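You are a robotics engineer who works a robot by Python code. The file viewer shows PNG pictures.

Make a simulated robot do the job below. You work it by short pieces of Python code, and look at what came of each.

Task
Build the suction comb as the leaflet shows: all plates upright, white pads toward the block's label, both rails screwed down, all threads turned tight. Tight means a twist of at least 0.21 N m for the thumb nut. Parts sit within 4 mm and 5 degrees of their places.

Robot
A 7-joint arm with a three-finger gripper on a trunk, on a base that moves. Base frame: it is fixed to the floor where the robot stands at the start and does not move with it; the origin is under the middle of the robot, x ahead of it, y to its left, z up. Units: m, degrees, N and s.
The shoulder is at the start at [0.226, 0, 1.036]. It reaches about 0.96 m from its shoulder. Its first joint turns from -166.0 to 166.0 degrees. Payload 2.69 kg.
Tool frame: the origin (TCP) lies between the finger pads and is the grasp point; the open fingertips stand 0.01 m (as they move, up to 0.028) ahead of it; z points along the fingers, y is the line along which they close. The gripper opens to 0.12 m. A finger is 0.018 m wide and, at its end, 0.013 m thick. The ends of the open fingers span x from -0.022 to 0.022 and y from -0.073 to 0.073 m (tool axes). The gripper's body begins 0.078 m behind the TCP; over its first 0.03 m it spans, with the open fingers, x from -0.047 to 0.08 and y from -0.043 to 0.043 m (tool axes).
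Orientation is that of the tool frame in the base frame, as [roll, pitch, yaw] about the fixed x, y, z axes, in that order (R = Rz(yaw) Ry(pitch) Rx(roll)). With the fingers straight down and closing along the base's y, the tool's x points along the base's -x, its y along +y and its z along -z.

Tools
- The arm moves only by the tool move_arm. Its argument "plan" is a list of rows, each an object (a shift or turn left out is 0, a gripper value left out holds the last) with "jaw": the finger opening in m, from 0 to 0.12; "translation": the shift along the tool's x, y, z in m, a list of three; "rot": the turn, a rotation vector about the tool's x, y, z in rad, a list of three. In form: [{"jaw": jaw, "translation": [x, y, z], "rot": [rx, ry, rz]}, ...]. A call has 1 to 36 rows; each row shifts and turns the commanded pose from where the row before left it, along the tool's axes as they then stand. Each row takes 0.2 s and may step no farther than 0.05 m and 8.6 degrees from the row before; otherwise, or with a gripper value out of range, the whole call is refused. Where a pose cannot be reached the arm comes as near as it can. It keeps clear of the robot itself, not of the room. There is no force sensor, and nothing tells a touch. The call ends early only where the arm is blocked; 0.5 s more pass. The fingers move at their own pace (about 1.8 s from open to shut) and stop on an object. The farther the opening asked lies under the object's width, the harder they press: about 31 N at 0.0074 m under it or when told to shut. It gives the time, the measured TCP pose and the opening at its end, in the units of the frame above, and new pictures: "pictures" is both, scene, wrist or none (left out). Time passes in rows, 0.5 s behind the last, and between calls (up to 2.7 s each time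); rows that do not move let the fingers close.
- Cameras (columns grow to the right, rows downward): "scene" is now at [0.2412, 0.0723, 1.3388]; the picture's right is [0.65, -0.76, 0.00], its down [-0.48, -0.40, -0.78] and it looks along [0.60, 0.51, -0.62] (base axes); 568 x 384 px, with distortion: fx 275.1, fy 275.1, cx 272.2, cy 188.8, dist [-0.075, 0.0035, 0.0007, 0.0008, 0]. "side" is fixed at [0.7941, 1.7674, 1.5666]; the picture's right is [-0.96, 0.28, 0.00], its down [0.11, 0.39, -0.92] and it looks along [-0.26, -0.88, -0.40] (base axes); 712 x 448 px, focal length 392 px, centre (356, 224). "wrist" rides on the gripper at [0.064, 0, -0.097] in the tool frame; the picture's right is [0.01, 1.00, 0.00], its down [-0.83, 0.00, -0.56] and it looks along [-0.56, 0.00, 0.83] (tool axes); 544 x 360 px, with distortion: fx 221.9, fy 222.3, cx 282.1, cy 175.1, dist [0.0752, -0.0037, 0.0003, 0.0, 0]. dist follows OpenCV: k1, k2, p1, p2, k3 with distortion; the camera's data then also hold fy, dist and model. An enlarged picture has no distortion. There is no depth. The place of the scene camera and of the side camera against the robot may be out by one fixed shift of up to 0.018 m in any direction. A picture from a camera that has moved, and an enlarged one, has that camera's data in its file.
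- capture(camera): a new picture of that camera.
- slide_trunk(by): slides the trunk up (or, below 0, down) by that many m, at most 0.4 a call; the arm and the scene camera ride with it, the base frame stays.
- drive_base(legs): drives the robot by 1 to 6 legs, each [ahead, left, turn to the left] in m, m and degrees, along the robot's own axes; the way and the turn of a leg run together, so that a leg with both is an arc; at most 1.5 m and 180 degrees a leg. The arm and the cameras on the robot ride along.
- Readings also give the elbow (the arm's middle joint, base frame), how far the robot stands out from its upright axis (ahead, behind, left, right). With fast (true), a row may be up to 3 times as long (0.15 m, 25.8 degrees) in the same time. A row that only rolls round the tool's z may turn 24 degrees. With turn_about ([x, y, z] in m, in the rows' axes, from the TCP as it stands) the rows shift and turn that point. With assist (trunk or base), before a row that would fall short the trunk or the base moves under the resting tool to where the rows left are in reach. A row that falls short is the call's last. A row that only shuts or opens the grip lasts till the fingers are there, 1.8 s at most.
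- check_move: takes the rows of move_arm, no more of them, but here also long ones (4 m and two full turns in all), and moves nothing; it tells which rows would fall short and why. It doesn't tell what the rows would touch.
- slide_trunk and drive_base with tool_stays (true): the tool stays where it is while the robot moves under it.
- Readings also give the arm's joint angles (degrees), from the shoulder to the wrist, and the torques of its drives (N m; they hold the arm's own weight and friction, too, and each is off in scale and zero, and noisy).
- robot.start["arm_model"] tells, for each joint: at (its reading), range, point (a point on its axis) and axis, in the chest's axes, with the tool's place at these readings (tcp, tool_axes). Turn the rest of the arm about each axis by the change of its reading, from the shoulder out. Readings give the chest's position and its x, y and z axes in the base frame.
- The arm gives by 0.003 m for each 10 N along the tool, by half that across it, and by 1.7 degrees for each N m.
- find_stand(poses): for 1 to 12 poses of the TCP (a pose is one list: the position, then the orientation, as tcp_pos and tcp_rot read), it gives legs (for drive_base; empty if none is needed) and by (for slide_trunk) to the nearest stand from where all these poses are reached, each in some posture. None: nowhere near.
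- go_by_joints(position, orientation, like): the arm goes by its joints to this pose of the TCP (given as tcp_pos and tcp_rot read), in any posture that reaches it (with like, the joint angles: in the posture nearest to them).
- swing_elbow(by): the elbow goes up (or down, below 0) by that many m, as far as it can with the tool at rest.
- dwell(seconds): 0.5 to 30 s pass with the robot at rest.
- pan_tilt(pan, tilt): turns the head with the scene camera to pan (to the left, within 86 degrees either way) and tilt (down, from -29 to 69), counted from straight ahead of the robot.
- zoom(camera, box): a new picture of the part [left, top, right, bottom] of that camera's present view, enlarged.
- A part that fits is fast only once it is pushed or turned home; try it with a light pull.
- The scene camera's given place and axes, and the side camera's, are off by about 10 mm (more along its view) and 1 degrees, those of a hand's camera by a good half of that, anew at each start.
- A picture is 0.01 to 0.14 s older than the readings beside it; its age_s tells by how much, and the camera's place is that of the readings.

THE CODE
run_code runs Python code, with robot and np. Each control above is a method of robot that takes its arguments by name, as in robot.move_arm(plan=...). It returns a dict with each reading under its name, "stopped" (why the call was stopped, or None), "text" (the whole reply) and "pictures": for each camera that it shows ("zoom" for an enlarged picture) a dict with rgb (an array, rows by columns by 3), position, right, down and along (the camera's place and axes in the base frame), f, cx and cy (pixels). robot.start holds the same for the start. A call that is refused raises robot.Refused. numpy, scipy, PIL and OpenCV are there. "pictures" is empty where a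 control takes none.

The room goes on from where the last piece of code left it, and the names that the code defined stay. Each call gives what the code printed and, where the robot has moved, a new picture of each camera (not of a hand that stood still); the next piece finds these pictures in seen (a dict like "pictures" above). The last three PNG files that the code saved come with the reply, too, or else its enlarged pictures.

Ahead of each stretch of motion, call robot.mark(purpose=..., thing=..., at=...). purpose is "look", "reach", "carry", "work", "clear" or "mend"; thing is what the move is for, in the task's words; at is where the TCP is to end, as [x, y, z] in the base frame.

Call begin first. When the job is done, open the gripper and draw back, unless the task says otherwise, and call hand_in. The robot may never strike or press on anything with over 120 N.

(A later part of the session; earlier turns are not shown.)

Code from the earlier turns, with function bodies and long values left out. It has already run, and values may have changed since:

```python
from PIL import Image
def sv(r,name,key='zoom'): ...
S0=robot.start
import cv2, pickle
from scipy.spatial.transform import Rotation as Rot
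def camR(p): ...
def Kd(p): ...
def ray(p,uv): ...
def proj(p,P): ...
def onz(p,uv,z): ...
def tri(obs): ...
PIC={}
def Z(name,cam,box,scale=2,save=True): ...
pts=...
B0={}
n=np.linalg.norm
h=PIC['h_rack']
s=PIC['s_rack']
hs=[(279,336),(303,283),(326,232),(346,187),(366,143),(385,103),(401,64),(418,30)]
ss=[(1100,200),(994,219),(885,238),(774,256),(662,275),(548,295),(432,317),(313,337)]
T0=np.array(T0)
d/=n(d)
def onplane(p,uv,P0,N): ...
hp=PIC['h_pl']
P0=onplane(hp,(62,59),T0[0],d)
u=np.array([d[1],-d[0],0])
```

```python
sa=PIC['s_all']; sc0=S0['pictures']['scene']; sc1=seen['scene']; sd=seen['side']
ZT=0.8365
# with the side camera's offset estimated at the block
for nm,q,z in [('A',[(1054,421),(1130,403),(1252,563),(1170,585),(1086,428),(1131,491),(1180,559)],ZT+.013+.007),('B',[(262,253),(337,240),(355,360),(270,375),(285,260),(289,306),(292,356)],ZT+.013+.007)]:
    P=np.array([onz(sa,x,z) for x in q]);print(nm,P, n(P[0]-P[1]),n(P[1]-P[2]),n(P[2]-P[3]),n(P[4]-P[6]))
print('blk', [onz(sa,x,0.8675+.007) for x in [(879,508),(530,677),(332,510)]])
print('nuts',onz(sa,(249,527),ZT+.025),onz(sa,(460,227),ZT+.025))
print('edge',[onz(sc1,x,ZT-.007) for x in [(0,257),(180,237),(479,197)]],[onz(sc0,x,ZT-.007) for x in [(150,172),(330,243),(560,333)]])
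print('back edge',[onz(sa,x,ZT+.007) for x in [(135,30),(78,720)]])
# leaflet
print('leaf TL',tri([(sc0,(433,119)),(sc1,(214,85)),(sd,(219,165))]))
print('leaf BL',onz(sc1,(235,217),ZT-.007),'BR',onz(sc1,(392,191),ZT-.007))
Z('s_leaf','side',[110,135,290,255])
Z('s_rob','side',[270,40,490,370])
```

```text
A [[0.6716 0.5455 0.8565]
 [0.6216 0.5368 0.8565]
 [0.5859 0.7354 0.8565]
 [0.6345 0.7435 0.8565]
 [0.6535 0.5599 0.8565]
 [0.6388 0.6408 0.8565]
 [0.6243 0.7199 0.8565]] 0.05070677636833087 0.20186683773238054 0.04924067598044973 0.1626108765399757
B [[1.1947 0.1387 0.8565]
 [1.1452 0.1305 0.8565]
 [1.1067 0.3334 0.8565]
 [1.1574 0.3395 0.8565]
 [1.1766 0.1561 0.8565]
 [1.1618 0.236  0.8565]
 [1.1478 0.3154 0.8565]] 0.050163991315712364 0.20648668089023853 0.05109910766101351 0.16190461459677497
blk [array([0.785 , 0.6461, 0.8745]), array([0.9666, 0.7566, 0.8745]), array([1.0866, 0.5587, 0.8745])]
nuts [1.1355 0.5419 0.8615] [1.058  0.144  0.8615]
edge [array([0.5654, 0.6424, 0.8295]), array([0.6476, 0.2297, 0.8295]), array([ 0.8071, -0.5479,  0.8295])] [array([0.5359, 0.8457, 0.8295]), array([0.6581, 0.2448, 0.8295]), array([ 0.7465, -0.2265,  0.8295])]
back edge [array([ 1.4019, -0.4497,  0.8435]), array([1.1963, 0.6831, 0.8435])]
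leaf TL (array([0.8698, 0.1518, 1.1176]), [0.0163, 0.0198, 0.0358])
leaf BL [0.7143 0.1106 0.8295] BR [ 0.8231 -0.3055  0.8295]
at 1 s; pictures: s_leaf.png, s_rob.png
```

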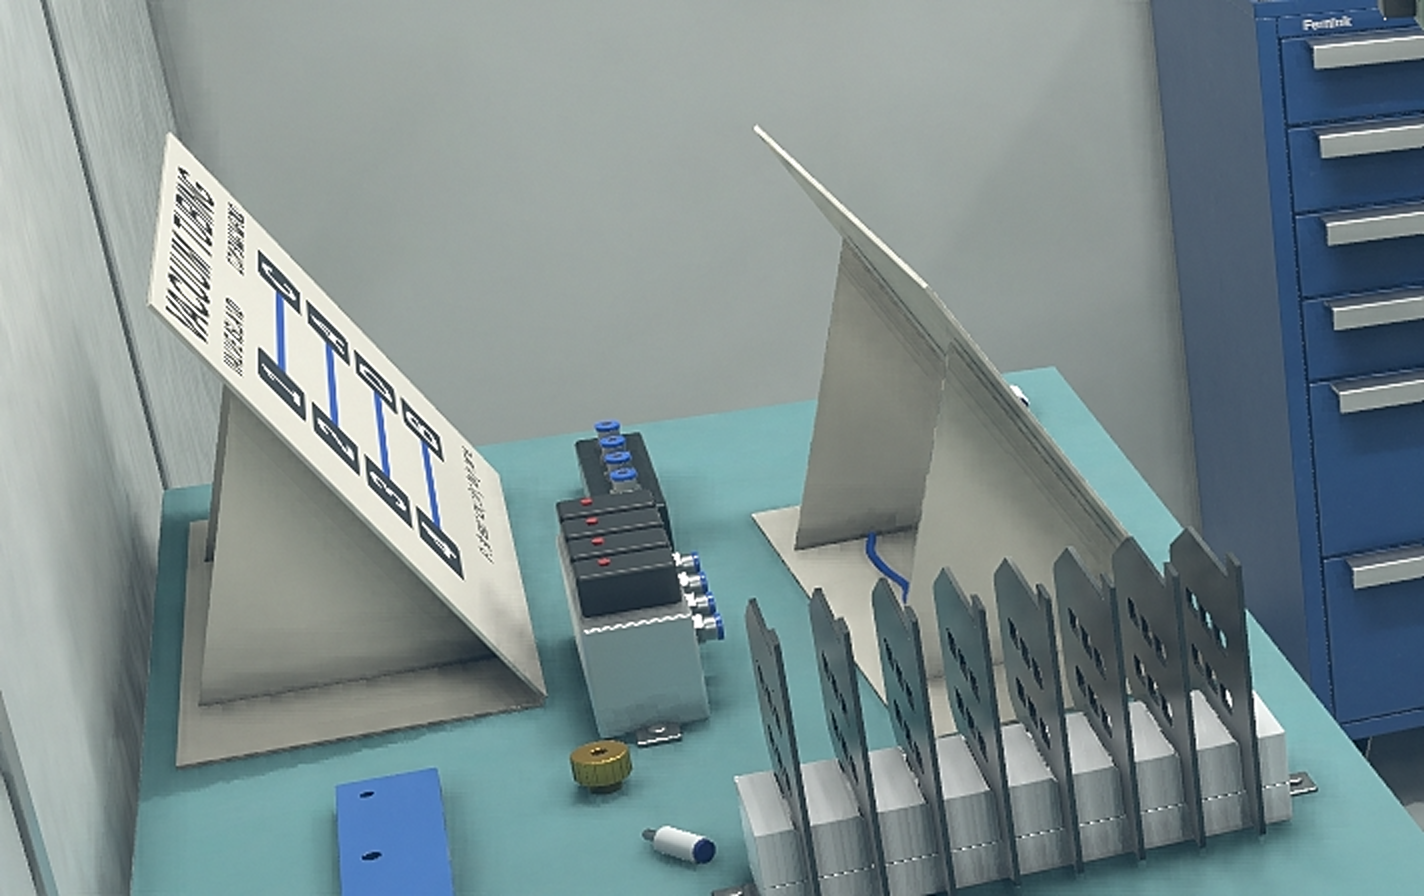

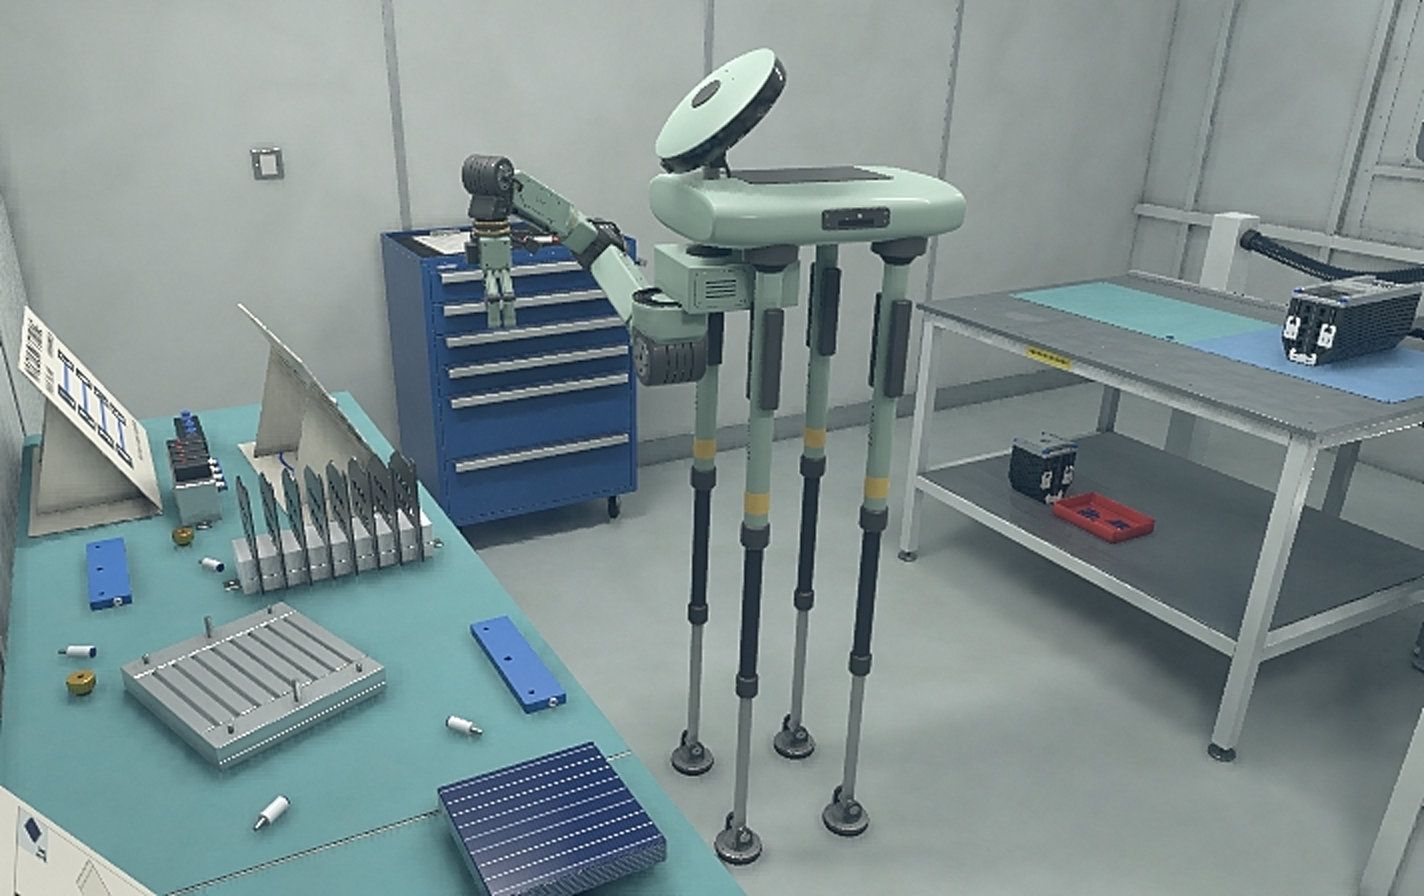

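```python
sl=PIC['s_leaf']
print('leaf TL',tri([(sc1,(214,85)),(sl,(930,285))]))
print('leaf TR',tri([(sc1,(387,70)),(sl,(757,127))]))
print('leaf2 TL',tri([(sc1,(261,41)),(sl,(150,302))]))
print('leaf2 foot',onz(sl,(545,700),ZT+.007),onz(sl,(178,765),ZT+.007))
print('valve',onz(sl,(600,737),ZT+.007),onz(sl,(708,717),ZT+.007))
AM=S0['arm_model']
A_at=np.array(AM['at']);A_pt=np.array(AM['point']);A_ax=np.array(AM['axis']);A_ax/=n(A_ax,axis=1)[:,None];A_rg=np.array(AM['range'])
A_tcp=np.array(AM['tcp']);A_R=Rot.from_matrix(np.array(AM['tool_axes']).T).as_matrix()
def rodr(a,t):
    K=np.array([[0,-a[2],a[1]],[a[2],0,-a[0]],[-a[1],a[0],0]]);return np.eye(3)+np.sin(t)*K+(1-np.cos(t))*K@K
def fk(q,chest):
    cp,cR=chest
    R=cR.copy();t=np.array(cp,float);pts=[];axs=[]
    for i in range(7):
        pts.append(R@A_pt[i]+t);axs.append(R@A_ax[i])
        Ri=rodr(A_ax[i],np.radians(q[i]-A_at[i]))
        t=t+R@(A_pt[i]-Ri@A_pt[i]);R=R@Ri
    return R@A_tcp+t,R@A_R,np.array(pts),np.array(axs)
def chest_of(x,y,h,z=1.035):
    R=Rot.from_euler('z',h,degrees=True).as_matrix();return np.array([x,y,z])+R@np.array([0.1262,0,0]),R
def ik(p,R,q0,chest,it=100,pref=None):
    q=np.array(q0,float)
    for k in range(it):
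        pp,RR,pts,axs=fk(q,chest)
        e=np.r_[p-pp,0.3*Rot.from_matrix(R@RR.T).as_rotvec()]
        J=np.vstack([np.cross(axs,pp-pts).T,0.3*axs.T])
        Ji=J.T@np.linalg.inv(J@J.T+1e-4*np.eye(6))
        dq=Ji@e
        if pref is not None and k<it-15: dq+=(np.eye(7)-Ji@J)@(0.3*np.radians(pref-q))
        m=np.abs(dq).max()
        if m>0.3:dq*=0.3/m
        q=np.clip(q+np.degrees(dq),A_rg[:,0],A_rg[:,1])
        if n(e)<2e-5 and pref is None:break
    return q,n(e)
print(fk(A_at,chest_of(0,0,0))[:3])
print(fk(np.zeros(7),chest_of(0,0,0)))
```

```text
leaf TL (array([0.8472, 0.1488, 1.1103]), [0.0047, 0.0047])
leaf TR (array([ 0.9559, -0.2545,  1.113 ]), [0.0038, 0.0038])
leaf2 TL (array([1.2431, 0.0729, 1.1093]), [0.0079, 0.0079])
leaf2 foot [1.1029 0.0181 0.8435] [1.2926 0.0548 0.8435]
valve [1.0664 0.0829 0.8435] [1.0082 0.0714 0.8435]
(array([ 0.5126, -0.1328,  1.0994]), array([[-1.    ,  0.001 ,  0.001 ],
       [ 0.001 ,  1.    , -0.0003],
       [-0.001 , -0.0003, -1.    ]]), array([[ 0.2262,  0.    ,  1.135 ],
       [ 0.2262,  0.    ,  1.035 ],
       [ 0.2308, -0.1032,  1.0665],
       [ 0.2679, -0.336 ,  1.1623],
       [ 0.3552, -0.2889,  1.2306],
       [ 0.5124, -0.1328,  1.3348],
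       [ 0.5124, -0.1328,  1.2648]]))
(array([ 0.2263, -0.    ,  0.0796]), array([[-1.    , -0.0001,  0.    ],
       [-0.0001,  1.    ,  0.0001],
       [-0.    ,  0.0001, -1.    ]]), array([[ 0.2262,  0.    ,  1.135 ],
       [ 0.2262,  0.    ,  1.035 ],
       [ 0.2262, -0.    ,  0.927 ],
       [ 0.2615, -0.0001,  0.675 ],
       [ 0.2263, -0.    ,  0.5599],
       [ 0.2263, -0.    ,  0.315 ],
       [ 0.2263, -0.0001,  0.245 ]]), array([[ 0.    ,  0.    , -1.    ],
       [ 0.0001, -1.    ,  0.    ],
       [ 0.    , -0.    , -1.    ],
       [ 0.0001, -1.    ,  0.    ],
       [ 0.    ,  0.    , -1.    ],
       [ 0.0001, -1.    , -0.    ],
       [ 0.    ,  0.0001, -1.    ]]))
at 1 s; pictures: none, as the robot has not moved
```

```python
ez=np.array([0,0,1.])
def unit(v): v=np.array(v,float);return v/n(v)
def frame(x,z): x=unit(x);z=unit(z);y=unit(np.cross(z,x));x=np.cross(y,z);return np.array([x,y,z]).T
# rack / block frames (first estimate)
rk_d=unit([0.981,0.1939,0]); rk_u=np.array([rk_d[1],-rk_d[0],0]); rk_o=np.array([0.7096,0.3358,0.926])  # plate 1 base centre
bl_a=np.radians(31.8); bl_d=np.array([np.cos(bl_a),np.sin(bl_a),0]); bl_s=np.array([-bl_d[1],bl_d[0],0]); bl_c=np.array([0.931,0.601,0.8675])
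TH=15;GS=0.046;GU=0.075
def pose_rack(i,TH=None):
    t=np.radians(TH or globals()['TH'])
    p=rk_o+rk_d*0.032*i+ez*GS+rk_u*GU
    z=-np.cos(t)*ez-np.sin(t)*rk_u; x=np.cos(t)*rk_u-np.sin(t)*ez
    return p,frame(x,z)
def pose_slot(j):
    t=np.radians(TH)
    p=bl_c+bl_d*0.024*(j-3.5)+bl_s*GS+ez*(GU-0.019)
    z=-np.cos(t)*bl_s-np.sin(t)*ez; x=np.cos(t)*ez-np.sin(t)*bl_s
    return p,frame(x,z)
def down(yaw_y):  # tool y along this heading
    y=np.array([np.cos(np.radians(yaw_y)),np.sin(np.radians(yaw_y)),0]);return frame(np.cross(y,-ez),-ez)
KP={'r0':pose_rack(0),'r7':pose_rack(7),'s7':pose_slot(7),'s0':pose_slot(0),
'railA':(np.array([0.626,0.634,0.866]),down(10)),'railB':(np.array([1.148,0.23,0.866]),down(10)),
'putL':(bl_c+bl_s*0.09+ez*0.03,down(121.8)),'putR':(bl_c-bl_s*0.09+ez*0.03,down(-58.2)),
'nut1':(np.array([1.131,0.538,0.87]),down(31.8)),'nut2':(np.array([1.055,0.14,0.87]),down(10))}
def sols(p,R,chest,N=40,seed=0):
    rg=np.random.default_rng(seed);out=[]
    for k in range(N):
        q0=rg.uniform(A_rg[:,0],A_rg[:,1]);q,e=ik(p,R,q0,chest,60)
        if e<1e-3: out.append(q)
    return out
import time;t0=time.time()
ch=chest_of(0.27,0.42,11)
for k,(p,R) in KP.items():
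    ss=sols(p,R,ch,30)
    ss=[(fk(q,ch)[2][3],q) for q in ss];ss.sort(key=lambda a:-a[0][2])
    print(k,len(ss))
    for e,q in ss[:5]: print('   ',e,q.round())
print(time.time()-t0)
```

```text
r0 10
    [0.772  0.5597 1.2427] [-15. 124.  77. 125.  50.  94. -21.]
    [0.772  0.5597 1.2427] [-15. 124.  77. 125.  50.  94. -21.]
    [0.3765 0.1846 1.2347] [130. 122. -77. 125. -41.  83.  84.]
    [0.8386 0.5369 1.1076] [  -6.   99.   67.  125. -121. -115.  143.]
    [0.8386 0.5369 1.1076] [  -6.   99.   67.  125. -121. -115.  143.]
r7 11
    [0.6016 0.1809 1.2329] [ 86. 124. -97.  95. -41.  81.  92.]
    [0.7791 0.5597 1.2328] [ -14.  124.   97.   95. -120.  -96. -167.]
    [0.7791 0.5597 1.2328] [ -14.  124.   97.   95. -120.  -96. -167.]
    [0.7791 0.5597 1.2328] [-14. 124.  97.  95.  60.  96.  13.]
    [0.7791 0.5597 1.2328] [-14. 124.  97.  95.  60.  96.  13.]
s7 14
    [0.5944 0.7656 1.205 ] [-64. 122. 141.  91. 138. -70. -51.]
    [0.5936 0.7663 1.2042] [-64. 122. 141.  91. -42.  70. 129.]
    [0.7928 0.5887 1.1919] [  -7.  120. -135.   91.  -94.  115.  147.]
    [0.5342 0.8097 1.1299] [-77. 108. 117.  91. 164. -61. -69.]
    [0.5124 0.8222 1.074 ] [-81.  98. 105.  91.   1.  59.  99.]
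s0 11
    [0.4424 0.7695 1.2208] [-94. 124. 122. 124. 150. -55. -48.]
    [0.4259 0.7778 1.2007] [-96. 120. 118. 124. -24.  52. 127.]
    [0.4046 0.7875 1.1691] [-100.  114.  113.  124.  164.  -50.  -61.]
    [0.376  0.7978 1.1086] [-104.  103.  106.  124.   -0.   48.  104.]
    [0.3554 0.7976 1.0165] [-107.   88.   97.  124.   21.   51.   84.]
railA 0
railB 14
    [0.8285 0.3932 1.148 ] [  20.  113.  147.   41. -149.  -78.   50.]
    [0.8285 0.3931 1.1479] [  20.  113.  147.   41.   31.   78. -130.]
    [0.8285 0.3931 1.1479] [  20.  113.  147.   41.   31.   78. -130.]
    [0.8304 0.3977 1.1449] [  18.  112.  143.   41. -146.  -78.   49.]
    [0.7886 0.2705 1.111 ] [  49.  104. -114.   41.  118.  -86.   79.]
putL 9
    [0.5461 0.7615 1.2323] [ -75.  124.   98.  113. -120.  -71.  -51.]
    [0.5465 0.8084 1.1281] [-76. 104.  85. 113.  75.  89. 122.]
    [0.5552 0.8172 1.074 ] [-74.  95.  79. 113. -99. -99. -60.]
    [0.825  0.3261 1.0701] [  39.   94.  -78.  113.  -81.   99. -126.]
    [0.8277 0.3294 1.0519] [  38.   91.  -76.  113.  -83.  102. -125.]
putR 14
    [0.6794 0.7037 1.2296] [ -48.  124.  103.  104. -122.  -71.  112.]
    [0.6795 0.7037 1.2296] [-48. 124. 103. 104.  58.  71. -68.]
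    [0.6795 0.7037 1.2296] [-48. 124. 103. 104.  58.  71. -68.]
    [0.6795 0.7037 1.2296] [-48. 124. 103. 104.  58.  71. -68.]
    [0.7482 0.2486 1.1734] [ 57. 113. -94. 104. -68.  81.  24.]
nut1 12
    [0.7873 0.5741 1.2121] [ -13.  124.  146.   64.   30.   68. -131.]
    [0.7869 0.5801 1.2089] [ -14.  123.  143.   64. -147.  -69.   48.]
    [0.7863 0.5934 1.2001] [ -17.  121.  137.   64.   38.   70. -135.]
    [0.7859 0.6075 1.1889] [ -20.  119.  130.   64. -135.  -73.   43.]
    [0.7878 0.6508 1.1252] [ -27.  106.  104.   64. -110.  -85.   35.]
nut2 9
    [0.7961 0.3709 1.2079] [  24.  123.  147.   62. -151.  -69.   35.]
    [0.7961 0.3709 1.2079] [  24.  123.  147.   62.   29.   69. -145.]
    [0.8038 0.3826 1.1998] [  21.  121.  140.   62.   35.   70. -147.]
    [0.6965 0.1805 1.1307] [  71.  107. -107.   62.  -67.   84. -101.]
    [0.7015 0.1682 1.0342] [ 71.  88. -75.  62. -98. 102. -99.]
7.280897378921509
at 1 s; pictures: none, as the robot has not moved
```

```python
sr=PIC['s_rob']
print([onz(sr,x,0.02) for x in [(738,845),(845,818),(691,757),(794,742)]])
seeds={'r0':[-15,120,77,125,50,94,-21],'r7':[-14,120,97,95,60,96,13],'s7':[-64,115,130,91,-30,66,120],'s0':[-96,115,115,124,-20,52,120],
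'railA':[-70,120,110,130,55,70,-30],'railB':[20,113,140,41,31,78,-130],'putL':[-75,120,98,113,60,71,129],'putR':[-48,120,103,104,58,71,-68],'nut1':[-14,120,140,64,35,69,-130],'nut2':[21,121,140,62,35,70,-147]}
def margin(q): return np.minimum(q-A_rg[:,0],A_rg[:,1]-q)
for st in [(0.15,0.40,11),(0.2,0.35,11),(0.25,0.3,11),(0.3,0.25,11),(0.2,0.45,11),(0.15,0.5,11),(0.25,0.36,11)]:
    ch=chest_of(*st);print(st,'shoulder',fk(np.zeros(7),ch)[2][1])
    for k,(p,R) in KP.items():
        q,e=ik(p,R,seeds[k],ch,80,pref=np.array(seeds[k],float));print('  ',k,q.round(),round(e,3),fk(q,ch)[2][3].round(2))
```

```text
[array([0.1199, 0.1585, 0.02  ]), array([-0.13  ,  0.1463,  0.02  ]), array([ 0.1196, -0.1467,  0.02  ]), array([-0.1333, -0.1312,  0.02  ])]
(0.15, 0.4, 11) shoulder [0.372  0.4432 1.035 ]
   r0 [-17. 119.  84. 111.  60. 100.  -5.] 0.0 [0.67 0.56 1.21]
   r7 [ -4. 117. 103.  68.  68. 102.  31.] 0.0 [0.69 0.5  1.19]
   s7 [-53. 107. 132.  62. -30.  71. 112.] 0.0 [0.55 0.75 1.12]
   s0 [-80. 111. 116. 106. -20.  51. 116.] 0.0 [0.4  0.78 1.15]
   railA [ -98.  124.   90.  138.   65.   66. -123.] 0.0 [0.31 0.74 1.24]
   railB [  24.   97.  144.    7.   35.   90. -118.] 0.082 [0.72 0.34 1.05]
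   putL [-56. 116. 104.  87.  63.  79. 134.] 0.0 [0.53 0.73 1.19]
   putR [-32. 114. 108.  73.  61.  81. -56.] 0.0 [0.64 0.64 1.17]
   nut1 [   3.   96.  142.    2.   38.   94. -116.] 0.044 [0.73 0.47 1.04]
   nut2 [  27.  105.  142.   25.   37.   84. -132.] 0.025 [0.71 0.32 1.1 ]
(0.2, 0.35, 11) shoulder [0.422  0.3932 1.035 ]
   r0 [-27. 118.  76. 124.  57. 100.  -9.] 0.0 [0.69 0.56 1.21]
   r7 [-18. 121.  99.  85.  65.  98.  26.] 0.0 [0.71 0.51 1.21]
   s7 [-59. 107. 133.  62. -29.  77. 113.] 0.0 [0.57 0.71 1.12]
   s0 [-87. 112. 117. 105. -18.  59. 117.] 0.0 [0.4  0.73 1.16]
   railA [-111.  124.   90.  138.   66.   66. -111.] 0.0 [0.29 0.66 1.24]
   railB [  22.   98.  144.    7.   35.   92. -115.] 0.026 [0.77 0.31 1.05]
   putL [-66. 117. 103.  92.  63.  78. 139.] 0.0 [0.53 0.7  1.19]
   putR [-43. 117. 106.  85.  61.  78. -55.] 0.0 [0.64 0.64 1.19]
   nut1 [  -3.   99.  142.    8.   37.   92. -113.] 0.003 [0.78 0.46 1.06]
   nut2 [  18.  115.  141.   49.   36.   76. -136.] 0.0 [0.75 0.33 1.16]
(0.25, 0.3, 11) shoulder [0.472  0.3432 1.035 ]
   r0 [-38. 115.  67. 135.  54. 102. -12.] 0.0 [0.71 0.56 1.2 ]
   r7 [-31. 123.  93.  99.  64.  96.  25.] 0.0 [0.72 0.52 1.23]
   s7 [-64. 107. 134.  59. -27.  84. 114.] 0.0 [0.59 0.68 1.12]
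   s0 [-93. 113. 119. 101. -15.  68. 118.] 0.0 [0.42 0.68 1.16]
   railA [-122.  124.   91.  136.   65.   66.  -97.] 0.0 [0.29 0.59 1.24]
   railB [   7.  115.  144.   47.   34.   76. -122.] 0.0 [0.81 0.35 1.16]
   putL [-75. 117. 102.  95.  63.  78. 145.] 0.0 [0.53 0.66 1.19]
   putR [-54. 119. 104.  93.  61.  76. -52.] 0.0 [0.64 0.62 1.2 ]
   nut1 [ -20.  114.  142.   46.   35.   77. -118.] 0.0 [0.78 0.5  1.16]
   nut2 [   5.  124.  136.   73.   39.   67. -141.] 0.011 [0.79 0.35 1.22]
(0.3, 0.25, 11) shoulder [0.522  0.2932 1.035 ]
   r0 [-47. 108.  58. 145.  50. 107. -15.] 0.0 [0.73 0.56 1.17]
   r7 [-44. 122.  86. 111.  64.  96.  24.] 0.0 [0.72 0.52 1.23]
   s7 [-67. 105. 136.  53. -25.  92. 115.] 0.0 [0.62 0.63 1.1 ]
   s0 [-97. 113. 121.  96. -13.  77. 119.] 0.0 [0.44 0.62 1.16]
   railA [-130.  124.   94.  131.   65.   66.  -84.] 0.0 [0.31 0.51 1.23]
   railB [  -4.  124.  141.   69.   34.   67. -125.] 0.008 [0.83 0.35 1.21]
   putL [-83. 117. 101.  95.  63.  78. 153.] 0.0 [0.53 0.62 1.19]
   putR [-65. 120. 102.  99.  61.  75. -47.] 0.0 [0.63 0.59 1.21]
   nut1 [ -29.  120.  141.   60.   35.   71. -116.] 0.0 [0.78 0.49 1.19]
   nut2 [ -11.  124.  119.   90.   51.   66. -150.] 0.015 [0.82 0.38 1.22]
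(0.2, 0.45, 11) shoulder [0.422  0.4932 1.035 ]
   r0 [ -9. 120.  84. 113.  56.  98. -14.] 0.0 [0.73 0.56 1.22]
   r7 [ -3. 118. 101.  76.  65. 101.  21.] 0.0 [0.74 0.54 1.2 ]
   s7 [-62. 114. 129.  84. -33.  62. 119.] 0.0 [0.55 0.81 1.16]
   s0 [-87. 113. 113. 120. -22.  43. 120.] 0.0 [0.4  0.83 1.16]
   railA [-105.  124.   82.  147.   65.   65. -130.] 0.026 [0.32 0.77 1.24]
   railB [  29.   97.  144.    7.   35.   91. -122.] 0.052 [0.76 0.36 1.05]
   putL [-62. 121. 101. 102.  61.  75. 126.] 0.0 [0.55 0.78 1.21]
   putR [-35. 119. 106.  88.  60.  77. -66.] 0.0 [0.67 0.7  1.2 ]
   nut1 [  -2.  108.  142.   30.   36.   84. -127.] 0.0 [0.77 0.55 1.12]
   nut2 [  38.   98.  142.    6.   37.   93. -131.] 0.005 [0.73 0.31 1.06]
(0.15, 0.5, 11) shoulder [0.372  0.5432 1.035 ]
   r0 [  1. 118.  89.  98.  60. 102.  -9.] 0.0 [0.69 0.56 1.2 ]
   r7 [ 12. 113. 106.  53.  69. 105.  29.] 0.0 [0.71 0.51 1.17]
   s7 [-54. 112. 128.  81. -34.  56. 117.] 0.0 [0.54 0.84 1.15]
   s0 [-78. 111. 112. 119. -25.  35. 119.] 0.0 [0.41 0.88 1.15]
   railA [ -87.  124.   85.  146.   65.   65. -144.] 0.0 [0.36 0.84 1.24]
   railB [  31.   97.  144.    7.   35.   89. -125.] 0.112 [0.7  0.4  1.05]
   putL [-51. 119. 103.  95.  62.  76. 122.] 0.0 [0.55 0.81 1.2 ]
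   putR [-23. 115. 108.  75.  61.  80. -66.] 0.0 [0.67 0.7  1.18]
   nut1 [  11.   96.  142.    2.   38.   94. -123.] 0.038 [0.73 0.52 1.05]
   nut2 [  33.  106.  142.   28.   37.   79. -139.] 0.061 [0.69 0.39 1.11]
(0.25, 0.36, 11) shoulder [0.472  0.4032 1.035 ]
   r0 [-26. 119.  73. 130.  53.  98. -16.] 0.0 [0.74 0.56 1.22]
   r7 [-22. 123.  95.  96.  63.  97.  19.] 0.0 [0.75 0.54 1.23]
   s7 [-67. 112. 132.  75. -29.  74. 118.] 0.0 [0.57 0.73 1.15]
   s0 [-95. 115. 117. 112. -17.  59. 119.] 0.0 [0.41 0.73 1.17]
   railA [-123.  124.   85.  145.   65.   65. -107.] 0.0 [0.29 0.64 1.24]
   railB [  14.  112.  144.   40.   34.   79. -125.] 0.0 [0.82 0.37 1.14]
   putL [-74. 120. 100. 103.  62.  75. 137.] 0.0 [0.53 0.71 1.21]
   putR [-50. 121. 104.  97.  60.  75. -60.] 0.0 [0.65 0.66 1.21]
   nut1 [ -17.  117.  141.   53.   35.   74. -125.] 0.0 [0.78 0.54 1.18]
   nut2 [  15.  123.  140.   66.   35.   69. -143.] 0.0 [0.79 0.36 1.21]
at 1 s; pictures: none, as the robot has not moved
```

```python
def rpy(R): return Rot.from_matrix(R).as_euler('xyz',degrees=True)
def R_of(r): return Rot.from_euler('xyz',r['tcp_rot'],degrees=True).as_matrix()
def Rz(a): return Rot.from_euler('z',a,degrees=True).as_matrix()
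def rot(axis,a): return Rot.from_rotvec(unit(axis)*np.radians(a)).as_matrix()
ST=(0.23,0.315,22)
ch=chest_of(*ST)
for k in ['r0','r7','s7','s0']:
    p,R=KP[k];sd_=np.array(seeds[k],float);sd_[0]+=11
    for dz in [0,0.05]:
        q,e=ik(p+ez*dz,R,sd_,ch,80,pref=sd_);print('  ',k,dz,q.round(),round(e,3),fk(q,ch)[2][3].round(2))
p,R=KP['r0'];p=p+ez*0.075-rk_d*0.03
sd_=np.array([-15,122,76,124,57,100,-9.])
qh,e=ik(p,R,sd_,ch,80,pref=sd_);print(qh,e,fk(qh,ch)[2])
pl=Rz(-ST[2])@(p-np.array([ST[0],ST[1],0]));Rl=Rz(-ST[2])@R
print(pl,rpy(Rl))
c0=chest_of(0,0,0)
for t in np.linspace(0,1,11):
    q=A_at*(1-t)+qh*t;f=fk(q,c0);print(round(t,1),f[0].round(2),f[2][3].round(2),f[2][5].round(2))
```

```text
r0 0 [-16. 119.  75. 126.  56.  99. -12.] 0.0 [0.71 0.56 1.22]
   r0 0.05 [-16. 120.  69. 121.  51. 105. -10.] 0.0 [0.7  0.56 1.23]
   r7 0 [ -8. 121.  98.  89.  64.  98.  24.] 0.0 [0.73 0.52 1.22]
   r7 0.05 [ -8. 124.  94.  85.  62. 103.  26.] 0.0 [0.72 0.52 1.23]
   s7 0 [-51. 109. 133.  68. -29.  75. 115.] 0.0 [0.57 0.72 1.13]
   s7 0.05 [-52. 114. 131.  68. -30.  77. 112.] 0.0 [0.56 0.72 1.16]
   s0 0 [-79. 113. 117. 108. -18.  58. 118.] 0.0 [0.41 0.74 1.16]
   s0 0.05 [-81. 118. 113. 109. -21.  61. 114.] 0.0 [0.4  0.72 1.19]
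[-16.857  124.      64.7515 121.7725  45.3694 105.0142 -12.4973] 5.707394996956353e-06 [[0.4397 0.3997 1.135 ]
 [0.4397 0.3997 1.035 ]
 [0.5095 0.4559 1.0954]
 [0.6857 0.5568 1.2488]
 [0.7103 0.4414 1.2728]
 [0.7065 0.1966 1.2744]
 [0.7031 0.2144 1.2068]]
[ 0.4089 -0.2284  1.047 ] [ 180.       15.     -100.8193]
0.0 [ 0.51 -0.13  1.1 ] [ 0.27 -0.34  1.16] [ 0.51 -0.13  1.33]
0.1 [ 0.49 -0.04  1.15] [ 0.32 -0.32  1.18] [ 0.47 -0.06  1.39]
0.2 [0.43 0.03 1.19] [ 0.37 -0.29  1.19] [ 0.41 -0.02  1.42]
0.3 [0.35 0.06 1.22] [ 0.41 -0.26  1.2 ] [ 0.34 -0.    1.45]
0.4 [0.26 0.05 1.23] [ 0.45 -0.22  1.21] [ 0.28 -0.02  1.46]
0.5 [0.2  0.01 1.23] [ 0.48 -0.18  1.22] [ 0.23 -0.06  1.45]
0.6 [ 0.17 -0.07  1.21] [ 0.5  -0.14  1.23] [ 0.2  -0.12  1.44]
0.7 [ 0.18 -0.14  1.18] [ 0.51 -0.09  1.24] [ 0.21 -0.19  1.41]
0.8 [ 0.23 -0.21  1.14] [ 0.52 -0.04  1.24] [ 0.25 -0.24  1.37]
0.9 [ 0.31 -0.24  1.09] [0.52 0.   1.25] [ 0.31 -0.28  1.33]
1.0 [ 0.41 -0.23  1.05] [0.51 0.05 1.25] [ 0.4  -0.29  1.27]
at 1 s; pictures: none, as the robot has not moved
```

```python
robot.mark(purpose='reach',thing='first plate',at=[float(x) for x in p])
try:
    r=robot.go_by_joints(position=[float(x) for x in pl],orientation=[float(x) for x in rpy(Rl)],like=[float(x) for x in qh])
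    print(r['text'])
except robot.Refused as e: print('refused',e)
```

```text
refused it found no way there; nothing moved
at 1 s; pictures: scene, wrist, side
```

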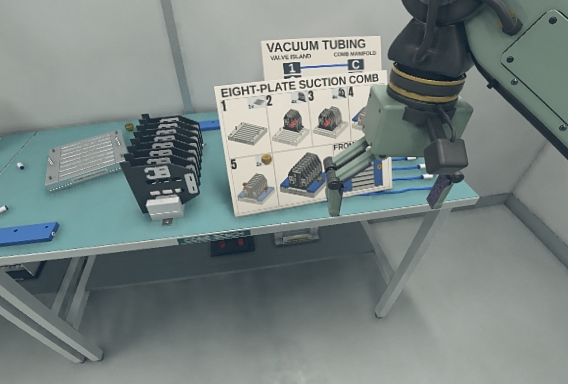

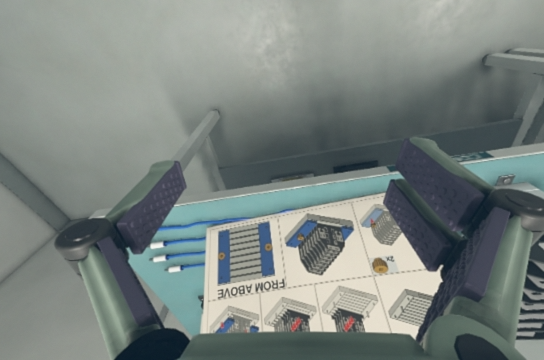

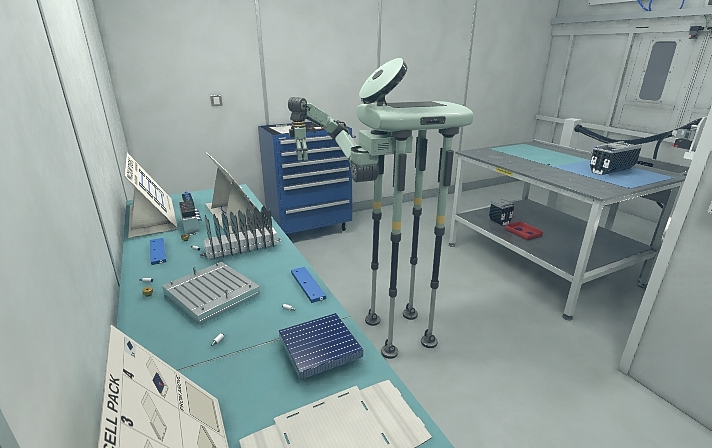

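```python
from scipy.spatial import cKDTree
def quad(a,b,c,st=0.008):
    a,b,c=map(np.array,(a,b,c));na=int(n(b-a)/st)+2;nb=int(n(c-a)/st)+2
    U,V=np.meshgrid(np.linspace(0,1,na),np.linspace(0,1,nb));return a+U.reshape(-1,1)*(b-a)+V.reshape(-1,1)*(c-a)
OB_leaf=np.vstack([quad([0.847,0.149,1.112],[0.956,-0.255,1.112],[0.714,0.111,0.837]),quad([1.243,0.073,1.11],[1.30,-0.2,1.11],[1.10,0.03,0.837])])
OB_table=quad([0.807,-0.548,0.837],[0.49,1.06,0.837],[1.40,-0.43,0.837],0.02)
OB_rack=quad(rk_o+ez*0.077,rk_o+ez*0.077+rk_d*0.224,rk_o+ez*0.077+rk_u*0.15)
TREE0=cKDTree(np.vstack([OB_leaf,OB_table,OB_rack]))
def arm_spheres(q,ch):
    p,R,pts,ax=fk(q,ch);S=[]
    for t in np.linspace(0,1,7): S.append((*(pts[1]*(1-t)+pts[3]*t),0.06))
    for t in np.linspace(0.15,1,7): S.append((*(pts[3]*(1-t)+pts[5]*t),0.055))
    for z,r_ in [(-0.19,0.05),(-0.15,0.055),(-0.11,0.06)]: S.append((*(p+R[:,2]*z),r_))
    S.append((*(p+R@[0.066,0,-0.105]),0.025))
    for y in (-0.06,0,0.06): S.append((*(p+R@[0,y,0]),0.03));S.append((*(p+R@[0,y,-0.04]),0.03))
    return np.array(S),p
def boxd(P,lo,hi): return n(np.maximum(np.maximum(lo-P,P-hi),0),axis=1)
def selfclear(S,ch):
    P=(S[:,:3]-ch[0])@ch[1]+[0.1262,0,1.035]
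    a=boxd(P[3:],np.array([-0.31,-0.2,1.19]),np.array([0.31,0.2,1.31]))-S[3:,3]
    b=n(P[3:]-[0.2,0,1.43],axis=1)-0.17-S[3:,3]
    c=boxd(P[9:],np.array([-0.18,-0.2,0]),np.array([0.3,0.2,1.2]))-S[9:,3]
    return min(a.min(),b.min(),c.min())
def segcost(qa,qb,ch,N=9,verbose=False):
    L=0;pen=0;pa=fk(qa,ch)[0];pb=fk(qb,ch)[0];last=pa;mn=[9,9,0,9]
    for t in np.linspace(0,1,N):
        S,p=arm_spheres(qa*(1-t)+qb*t,ch);L+=n(p-last);last=p
        ro=(TREE0.query(S[:,:3])[0]-S[:,3]).min();se=selfclear(S,ch)
        tt=np.clip((p-pa)@(pb-pa)/((pb-pa)@(pb-pa)),0,1);dv=n(p-pa-tt*(pb-pa));sk=p[2]-min(pa[2],pb[2])
        pen+=max(0,0.06-ro)+max(0,0.04-se)+max(0,dv-0.15)+max(0,-0.03-sk)
        mn=[min(mn[0],ro),min(mn[1],se),max(mn[2],dv),min(mn[3],sk)]
    if verbose:print(L,np.round(mn,3))
    return L+0.001*np.abs(qa-qb).sum()+30*pen
from scipy.optimize import minimize
qh2=qh.copy()
pp,RR=pl+np.array([0.02,0,-0.0]),Rl
qh2,e=ik(pp,RR,qh,c0,80,pref=qh-[0,3,0,0,0,0,0]);print(qh2,e)
def cost(q):
    qc=np.clip(q,A_rg[:,0]+4,A_rg[:,1]-4)
    return segcost(A_at,qc,c0)+segcost(qc,qh2,c0)+0.01*np.abs(q-qc).sum()
best=[]
for s0_ in [[40,75,0,80,0,110,-70],[50,85,0,55,0,110,-70],[20,70,10,90,10,100,-70]]:
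    o=minimize(cost,np.array(s0_,float),method='Nelder-Mead',options=dict(maxfev=700,initial_simplex=np.array(s0_)+np.vstack([np.zeros(7),15*np.eye(7)])))
    q1=np.clip(o.x,A_rg[:,0]+4,A_rg[:,1]-4);best.append((o.fun,q1));print(o.fun,q1.round(),fk(q1,c0)[0],fk(q1,c0)[1][:,2]);segcost(A_at,q1,c0,21,True);segcost(q1,qh2,c0,21,True)
```

```text
[-17.0286 121.8928  65.4902 120.0856  47.9037 107.0443 -10.6221] 3.139523076704899e-16
2.750553037139496 [  52.   50.  -15.   92.   43.  111. -135.] [ 0.4128 -0.3478  1.1453] [-0.9577  0.0687  0.2794]
0.4651374656693497 [0.197 0.014 0.151 0.   ]
0.37119194415160567 [0.177 0.023 0.122 0.   ]
2.8545665144738672 [ 65.  54. -16.  82.  44. 111. -85.] [ 0.3522 -0.4168  1.162 ] [-0.8944  0.2754  0.3525]
0.5132144391295534 [0.269 0.014 0.151 0.   ]
0.41654010679528897 [0.215 0.023 0.129 0.   ]
2.7526117574516276 [ 23.  34.  10.  92.  41. 111. -83.] [ 0.4719 -0.3199  1.0065] [-0.9353 -0.1776  0.3061]
0.5415430246122337 [0.06  0.014 0.15  0.   ]
0.26542031894905715 [0.06  0.023 0.106 0.   ]
at 1 s; pictures: none, as the robot has not moved
```

```python
def segcost(qa,qb,ch,N=9,verbose=False):
    L=0;pen=0;pa,Ra=fk(qa,ch)[:2];pb=fk(qb,ch)[0];last=pa;mn=[9,9,0,9]
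    for t in np.linspace(0,1,N):
        S,p=arm_spheres(qa*(1-t)+qb*t,ch);L+=n(p-last);last=p
        ro=(TREE0.query(S[:,:3])[0]-S[:,3]).min();se=selfclear(S,ch);sh=selfclear(np.vstack([S[:3],S[9:10].repeat(6,0),S[9:]]),ch)
        tt=np.clip((p-pa)@(pb-pa)/((pb-pa)@(pb-pa)),0,1);dv=n(p-pa-tt*(pb-pa));sk=p[2]-min(pa[2],pb[2])
        pen+=max(0,0.06-ro)+max(0,0.012-se)+max(0,0.05-sh)+max(0,dv-0.15)+max(0,-0.03-sk)
        mn=[min(mn[0],ro),min(mn[1],sh),max(mn[2],dv),min(mn[3],sk)]
    if verbose:print(L,np.round(mn,3))
    return L+0.001*np.abs(qa-qb).sum()+30*pen
def cost(q):
    qc=np.clip(q,A_rg[:,0]+4,A_rg[:,1]-4)
    return segcost(A_at,qc,c0)+segcost(qc,qh2,c0)+0.01*np.abs(q-qc).sum()+0.3*(1+fk(qc,c0)[1][2,2])
best=[]
for s0_ in [[40,75,0,80,0,110,-70],[50,85,0,55,0,110,-70],[20,70,10,90,10,100,-70]]:
    o=minimize(cost,np.array(s0_,float),method='Nelder-Mead',options=dict(maxfev=700,initial_simplex=np.array(s0_)+np.vstack([np.zeros(7),8*np.eye(7)])))
    q1=np.clip(o.x,A_rg[:,0]+4,A_rg[:,1]-4);best.append((o.fun,q1));print(o.fun,q1.round(),fk(q1,c0)[0],fk(q1,c0)[1][:,2]);segcost(A_at,q1,c0,21,True);segcost(q1,qh2,c0,21,True)
```

```text
3.40492716681858 [ 37. 103.  -4.  50.  18. 111. -74.] [ 0.4487 -0.2218  1.4808] [-0.9261  0.3634  0.1017]
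0.5424054295746848 [0.298 0.025 0.151 0.   ]
0.5833127079795714 [0.287 0.039 0.15  0.   ]
3.230142880529731 [ 48.  97. -14.  53.  30. 111. -99.] [ 0.4504 -0.2754  1.4446] [-0.8985  0.3899  0.2018]
0.5222029466500191 [0.298 0.025 0.151 0.   ]
0.5768729501436207 [0.286 0.04  0.15  0.   ]
3.077913234689302 [  59.   56.  -20.   79.   43.  111. -164.] [ 0.4283 -0.3933  1.1748] [-0.8945  0.1728  0.4124]
0.4856181268710383 [0.214 0.025 0.151 0.   ]
0.4459724729478145 [0.204 0.037 0.152 0.   ]
at 1 s; pictures: none, as the robot has not moved
```

```python
def cost(q):
    qc=np.clip(q,A_rg[:,0]+4,A_rg[:,1]-4)
    return segcost(A_at,qc,c0)+segcost(qc,qh2,c0)+0.01*np.abs(q-qc).sum()+0.5*max(0,-fk(qc,c0)[1][0,2])
best=[]
for s0_ in [[40,50,0,100,0,20,-70],[50,30,0,100,0,20,-70],[30,40,10,110,0,0,-70],[40,30,0,120,0,-30,-70]]:
    o=minimize(cost,np.array(s0_,float),method='Nelder-Mead',options=dict(maxfev=700,initial_simplex=np.array(s0_)+np.vstack([np.zeros(7),8*np.eye(7)])))
    q1=np.clip(o.x,A_rg[:,0]+4,A_rg[:,1]-4);best.append((o.fun,q1));print(o.fun,q1.round(),fk(q1,c0)[0],fk(q1,c0)[1][:,2]);segcost(A_at,q1,c0,21,True);segcost(q1,qh2,c0,21,True)
```

```text
2.9556037374833384 [ -4.  16.  69.  80.  15. 110. -79.] [ 0.3793 -0.3282  0.8314] [-0.548   0.0499  0.835 ]
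0.7088564451724225 [0.116 0.025 0.149 0.   ]
0.25224008340337806 [0.06  0.042 0.029 0.   ]
3.0545304397816073 [  26.   33.   24.   70.   24.  110. -104.] [ 0.491  -0.377   0.9449] [-0.7464 -0.0094  0.6654]
0.6120230372346955 [0.048 0.025 0.15  0.   ]
0.3388422308310226 [0.034 0.041 0.115 0.   ]
3.0566574428869604 [  74.   59.   -6.   63.   24.  111. -135.] [ 0.3071 -0.4747  1.1682] [-0.5508  0.6034  0.5767]
0.551905010202991 [0.298 0.025 0.149 0.   ]
0.47997856601855965 [0.242 0.036 0.151 0.   ]
2.8619839249616525 [  -6.    8.   47.   94.   31.   99. -118.] [ 0.4328 -0.3136  0.8854] [-0.6057 -0.256   0.7534]
0.638704211247363 [0.06  0.025 0.15  0.   ]
0.20473828014368037 [0.044 0.042 0.036 0.   ]
at 1 s; pictures: none, as the robot has not moved
```

```python
rg=np.random.default_rng(1);res=[];t0=time.time()
def segeval(qa,qb,ch,N=9):
    L=0;pa=fk(qa,ch)[0];pb=fk(qb,ch)[0];last=pa;mn=[9,9,0,9]
    for t in np.linspace(0,1,N)[1:]:
        S,p=arm_spheres(qa*(1-t)+qb*t,ch);L+=n(p-last);last=p
        tt=np.clip((p-pa)@(pb-pa)/((pb-pa)@(pb-pa)),0,1);dv=n(p-pa-tt*(pb-pa));sk=p[2]-min(pa[2],pb[2])
        if dv>0.19 or sk<-0.045: return None
        ro=(TREE0.query(S[:,:3])[0]-S[:,3]).min();se=selfclear(S,ch)
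        if ro<0.05 or se<0.01: return None
        mn=[min(mn[0],ro),min(mn[1],se),max(mn[2],dv),min(mn[3],sk)]
    return L,mn
while time.time()-t0<40:
    q=rg.uniform([-20,10,-60,30,-90,-60,-135],[110,115,70,145,90,110,-10])
    f=fk(q,c0)
    if f[1][0,2]<-0.2 or f[0][0]<0.4: continue
    a=segeval(A_at,q,c0)
    if a is None: continue
    b=segeval(q,qh2,c0)
    if b is None: continue
    res.append((a[0]+b[0]+0.001*(np.abs(q-A_at).sum()+np.abs(q-qh2).sum()),q,f[0],f[1][:,2],a,b))
res.sort(key=lambda a:a[0]);print(len(res))
for x in res[:10]: print(round(x[0],2),x[1].round(),x[2].round(2),x[3].round(2),round(x[4][0],2),np.round(x[4][1],2),round(x[5][0],2),np.round(x[5][1],2))
```

```text
5
1.8 [ 17.  30.  39.  94. -33.  78. -84.] [ 0.6  -0.3   1.09] [0.07 0.32 0.95] 0.53 [0.13 0.05 0.18 0.  ] 0.53 [0.1  0.02 0.17 0.  ]
1.91 [  -4.   16.   66.   95.  -42.   77. -128.] [ 0.61 -0.31  0.94] [0.42 0.14 0.9 ] 0.67 [0.12 0.05 0.18 0.  ] 0.49 [0.09 0.02 0.1  0.1 ]
2.03 [ 25.  18.  34.  66. -16.  90. -50.] [ 0.59 -0.38  0.84] [ 0.18 -0.08  0.98] 0.67 [0.1  0.06 0.15 0.  ] 0.57 [0.06 0.02 0.14 0.14]
2.22 [  33.   11.   25.   64.  -24.   86. -110.] [ 0.6  -0.37  0.76] [ 0.46 -0.08  0.88] 0.69 [0.11 0.03 0.15 0.  ] 0.72 [0.07 0.02 0.16 0.18]
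2.29 [  29.   16.   37.   78.  -70.   91. -120.] [ 0.67 -0.31  0.78] [0.78 0.4  0.49] 0.64 [0.05 0.04 0.16 0.  ] 0.85 [0.1  0.02 0.18 0.2 ]
at 1 s; pictures: none, as the robot has not moved
```

```python
def segcost(qa,qb,ch,N=9,verbose=False):
    L=0;pen=0;pa,Ra=fk(qa,ch)[:2];pb=fk(qb,ch)[0];last=pa;mn=[9,9,0,9]
    for t in np.linspace(0,1,N):
        S,p=arm_spheres(qa*(1-t)+qb*t,ch);L+=n(p-last);last=p
        ro=(TREE0.query(S[:,:3])[0]-S[:,3]).min();se=selfclear(S,ch)
        tt=np.clip((p-pa)@(pb-pa)/((pb-pa)@(pb-pa)),0,1);dv=n(p-pa-tt*(pb-pa));sk=p[2]-min(pa[2],pb[2])
        pen+=max(0,0.08-ro)+(max(0,0.04-se) if 0.2<t<0.8 else 0)+max(0,dv-0.165)+max(0,-0.03-sk)
        mn=[min(mn[0],ro),min(mn[1],se),max(mn[2],dv),min(mn[3],sk)]
    if verbose:print(L,np.round(mn,3))
    return L+0.001*np.abs(qa-qb).sum()+30*pen
def cost(q):
    qc=np.clip(q,A_rg[:,0]+4,A_rg[:,1]-4)
    return segcost(A_at,qc,c0)+segcost(qc,qh2,c0)+0.01*np.abs(q-qc).sum()+2*max(0,0.1-fk(qc,c0)[1][0,2])
s0_=res[0][1]
for k in range(2):
    o=minimize(cost,s0_,method='Nelder-Mead',options=dict(maxfev=900,initial_simplex=s0_+np.vstack([np.zeros(7),6*np.eye(7)])));s0_=o.x
    q1=o.x;print(o.fun,q1.round(),fk(q1,c0)[0],fk(q1,c0)[1][:,2],fk(q1,c0)[2][3]);segcost(A_at,q1,c0,21,True);segcost(q1,qh2,c0,21,True)
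```

```text
1.4564310051680125 [ -20.  -22.   66.  103.   -2.   99. -100.] [ 0.4029 -0.2322  0.8965] [0.1    0.4055 0.9086] [ 0.123  -0.0728  0.696 ]
0.5094444426399276 [ 0.121 -0.055  0.117  0.   ]
0.17518820191226128 [ 0.083 -0.055  0.033  0.   ]
1.4502464318465553 [ -24.  -28.   69.  105.   -2.  101. -135.] [ 0.3869 -0.2212  0.906 ] [0.1126 0.5065 0.8549] [ 0.0955 -0.0941  0.7111]
0.4971198598460445 [ 0.125 -0.055  0.113 -0.004]
0.1655686607572437 [ 0.084 -0.055  0.028  0.   ]
at 1 s; pictures: none, as the robot has not moved
```

```python
lo=np.array([5,30,-140,10,-160,-110,-168]);hi=np.array([100,120,140,143,160,110,168])
def cost(q):
    qc=np.clip(q,lo,hi)
    return segcost(A_at,qc,c0,11)+segcost(qc,qh2,c0,11)+0.01*np.abs(q-qc).sum()+2*max(0,0.05-fk(qc,c0)[1][0,2])
s0_=res[0][1]
for k in range(2):
    o=minimize(cost,s0_,method='Nelder-Mead',options=dict(maxfev=800,initial_simplex=s0_+np.vstack([np.zeros(7),6*np.eye(7)])));s0_=np.clip(o.x,lo,hi)
    q1=s0_;print(o.fun,q1.round(),fk(q1,c0)[0],fk(q1,c0)[1][:,2],fk(q1,c0)[2][3]);segcost(A_at,q1,c0,21,True);segcost(q1,qh2,c0,21,True)
for qa,qb in [(A_at,q1),(q1,qh2)]:
    for t in np.linspace(0,1,6):
        q=qa*(1-t)+qb*t;f=fk(q,c0);print(round(t,1),f[0].round(2),f[1][:,2].round(2),f[2][3].round(2),f[2][5].round(2))
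```

```text
1.5586690565022603 [  25.   31.   65.   87.  -30.  110. -127.] [ 0.406  -0.3562  0.9702] [0.05   0.5011 0.8639] [ 0.3909 -0.114   0.7338]
0.5748629284518703 [0.24  0.014 0.156 0.   ]
0.30564783973850973 [0.113 0.023 0.106 0.   ]
1.5555682082615014 [  25.   30.   65.   88.  -29.  110. -127.] [ 0.3999 -0.3546  0.9658] [0.0511 0.4972 0.8662] [ 0.3869 -0.1112  0.7306]
0.5767329481835576 [0.242 0.014 0.155 0.   ]
0.2997420608337906 [0.112 0.023 0.104 0.   ]
0.0 [ 0.51 -0.13  1.1 ] [ 0. -0. -1.] [ 0.27 -0.34  1.16] [ 0.51 -0.13  1.33]
0.2 [ 0.51 -0.09  1.19] [ 0.23  0.47 -0.85] [ 0.33 -0.34  1.08] [ 0.45 -0.2   1.39]
0.4 [ 0.48 -0.13  1.24] [ 0.23  0.87 -0.44] [ 0.39 -0.32  0.98] [ 0.42 -0.33  1.34]
0.6 [ 0.45 -0.22  1.22] [0.1  0.99 0.09] [ 0.43 -0.26  0.89] [ 0.43 -0.45  1.2 ]
0.8 [ 0.44 -0.31  1.11] [0.01 0.83 0.56] [ 0.43 -0.19  0.8 ] [ 0.44 -0.5   0.98]
1.0 [ 0.4  -0.35  0.97] [0.05 0.5  0.87] [ 0.39 -0.11  0.73] [ 0.39 -0.47  0.76]
0.0 [ 0.4  -0.35  0.97] [0.05 0.5  0.87] [ 0.39 -0.11  0.73] [ 0.39 -0.47  0.76]
0.2 [ 0.38 -0.31  1.06] [-0.48  0.62  0.62] [ 0.48 -0.11  0.81] [ 0.49 -0.46  0.91]
0.4 [ 0.34 -0.28  1.09] [-0.82  0.56  0.13] [ 0.55 -0.08  0.91] [ 0.54 -0.41  1.06]
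0.6 [ 0.34 -0.26  1.07] [-0.82  0.4  -0.42] [ 0.59 -0.03  1.02] [ 0.53 -0.35  1.17]
0.8 [ 0.37 -0.25  1.05] [-0.48  0.26 -0.84] [0.57 0.02 1.13] [ 0.48 -0.31  1.25]
1.0 [ 0.43 -0.23  1.05] [ 0.05  0.25 -0.97] [0.52 0.06 1.24] [ 0.42 -0.29  1.27]
at 1 s; pictures: none, as the robot has not moved
```

```python
def elbow_scan(p,R,sh):
    W=p-R[:,2]*0.2354;v=W-sh;D=n(v);v/=D;l1=l2=0.3617
    if D>0.715 or D<0.27: return None
    a=D/2;rr=np.sqrt(l1**2-a*a);up=unit(ez-v*v[2]);rt=np.cross(v,up);best=None
    for ang in np.radians(np.arange(0,120,2.)):
        E=sh+v*a+rr*(up*np.cos(ang)+rt*np.sin(ang))
        if E[2]-sh[2]>0.36*np.sin(np.radians(32))+0.01 or E[2]<1.0: continue
        j6=np.degrees(np.arccos(unit(W-E)@R[:,2]))
        if best is None or j6<best[0]: best=(round(j6),E.round(2))
    return best
for sx,sy in [(0.44,0.4),(0.45,0.5),(0.4,0.55),(0.45,0.6),(0.4,0.65),(0.35,0.6),(0.45,0.7)]:
    sh=np.array([sx,sy,1.035]);print(sh,[elbow_scan(*KP[k],sh) for k in ['r0','r7','s7','s0']])
```

```text
[0.44  0.4   1.035] [(84, array([0.39, 0.1 , 1.23])), (84, array([0.61, 0.15, 1.23])), (96, array([0.66, 0.65, 1.18])), (115, array([0.72, 0.53, 1.23]))]
[0.45  0.5   1.035] [(88, array([0.38, 0.21, 1.23])), (87, array([0.6 , 0.24, 1.24])), (93, array([0.7 , 0.67, 1.24])), (118, array([0.75, 0.53, 1.23]))]
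[0.4   0.55  1.035] [(90, array([0.38, 0.25, 1.23])), (91, array([0.61, 0.33, 1.23])), (82, array([0.65, 0.73, 1.23])), (114, array([0.7 , 0.53, 1.23]))]
[0.45  0.6   1.035] [(92, array([0.39, 0.3 , 1.23])), (91, array([0.61, 0.34, 1.24])), (103, array([0.75, 0.64, 1.23])), (118, array([0.75, 0.53, 1.23]))]
[0.4   0.65  1.035] [(93, array([0.41, 0.35, 1.23])), (102, array([0.65, 0.43, 1.19])), (95, array([0.7 , 0.67, 1.23])), (111, array([0.68, 0.53, 1.24]))]
[0.35  0.6   1.035] [(91, array([0.39, 0.3 , 1.23])), None, (78, array([0.62, 0.75, 1.22])), (107, array([0.64, 0.54, 1.24]))]
[0.45  0.7   1.035] [(95, array([0.43, 0.4 , 1.23])), (101, array([0.66, 0.46, 1.2 ])), (102, array([0.75, 0.64, 1.23])), (114, array([0.7 , 0.52, 1.23]))]
at 1 s; pictures: none, as the robot has not moved
```

```python
q1=np.array([23,32,58,89,-31,102,-105.])
segcost(A_at,q1,c0,21,True);segcost(q1,qh2,c0,21,True)
fl=lambda a:[float(x) for x in a]
p1,R1=fk(q1,c0)[:2]
robot.mark(purpose='reach',thing='first plate',at=fl(KP['r0'][0]))
try:
    r=robot.go_by_joints(position=fl(p1),orientation=fl(rpy(R1)),like=fl(q1));print(r['text'])
    if r['stopped'] is None and np.abs(np.array(r['joint angles'])-q1).max()<20:
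        r=robot.go_by_joints(position=fl(pp),orientation=fl(rpy(RR)),like=fl(qh2));print(r['text'])
except robot.Refused as e: print('refused',e)
```

```text
0.5529518021796975 [0.228 0.014 0.157 0.   ]
0.3499912346366167 [0.11  0.021 0.122 0.   ]
refused it found no way there; nothing moved
at 1 s; pictures: scene, wrist, side
```

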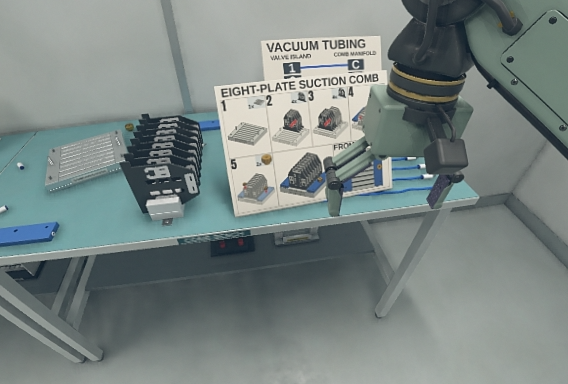

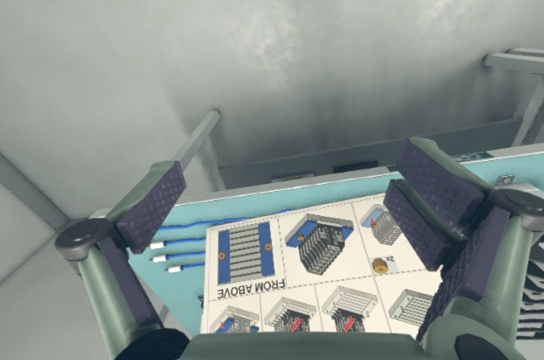

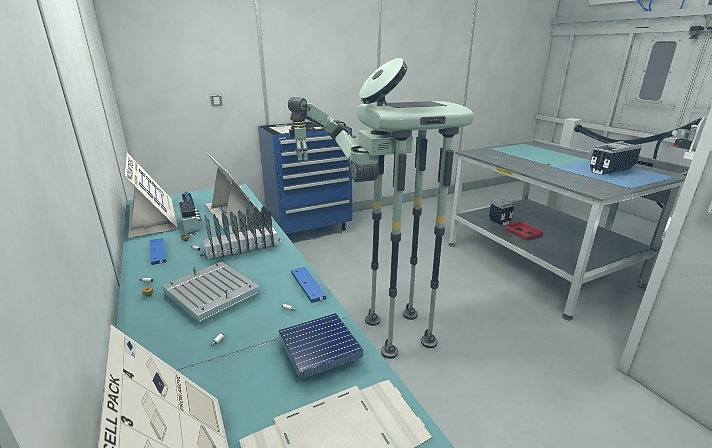

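```python
def rows_for(poses,p0,R0):
    rows=[]
    for P in poses:
        p,R=P[0],P[1]
        row={'translation':fl(R0.T@(p-p0)),'rot':fl(Rot.from_matrix(R0.T@R).as_rotvec())}
        if len(P)>2 and P[2] is not None: row['jaw']=float(P[2])
        rows.append(row);p0,R0=p,R
    return rows
p0=np.array(S0['tcp_pos']);R0=R_of(S0)
path=[fk(A_at*(1-t)+q1*t,c0)[:2] for t in np.linspace(0,1,9)[1:]]+[fk(q1*(1-t)+qh2*t,c0)[:2] for t in np.linspace(0,1,9)[1:]]
r=robot.check_move(plan=rows_for(path,p0,R0));print(r)
r=robot.find_stand(poses=[fl(KP[k][0])+fl(rpy(KP[k][1])) for k in ['r0','r7','s7','s0']]);print(r)
```

```text
{'stopped': None, 'text': 'every row is in reach', 'every row is in reach': '', 'pictures': {}}
{'stopped': None, 'text': 'legs: [[0.375, 0.375, 0.0]]\nby: 0.0', 'legs': [[0.375, 0.375, 0.0]], 'by': 0.0, 'pictures': {}}
at 1 s; pictures: scene, wrist, side
```

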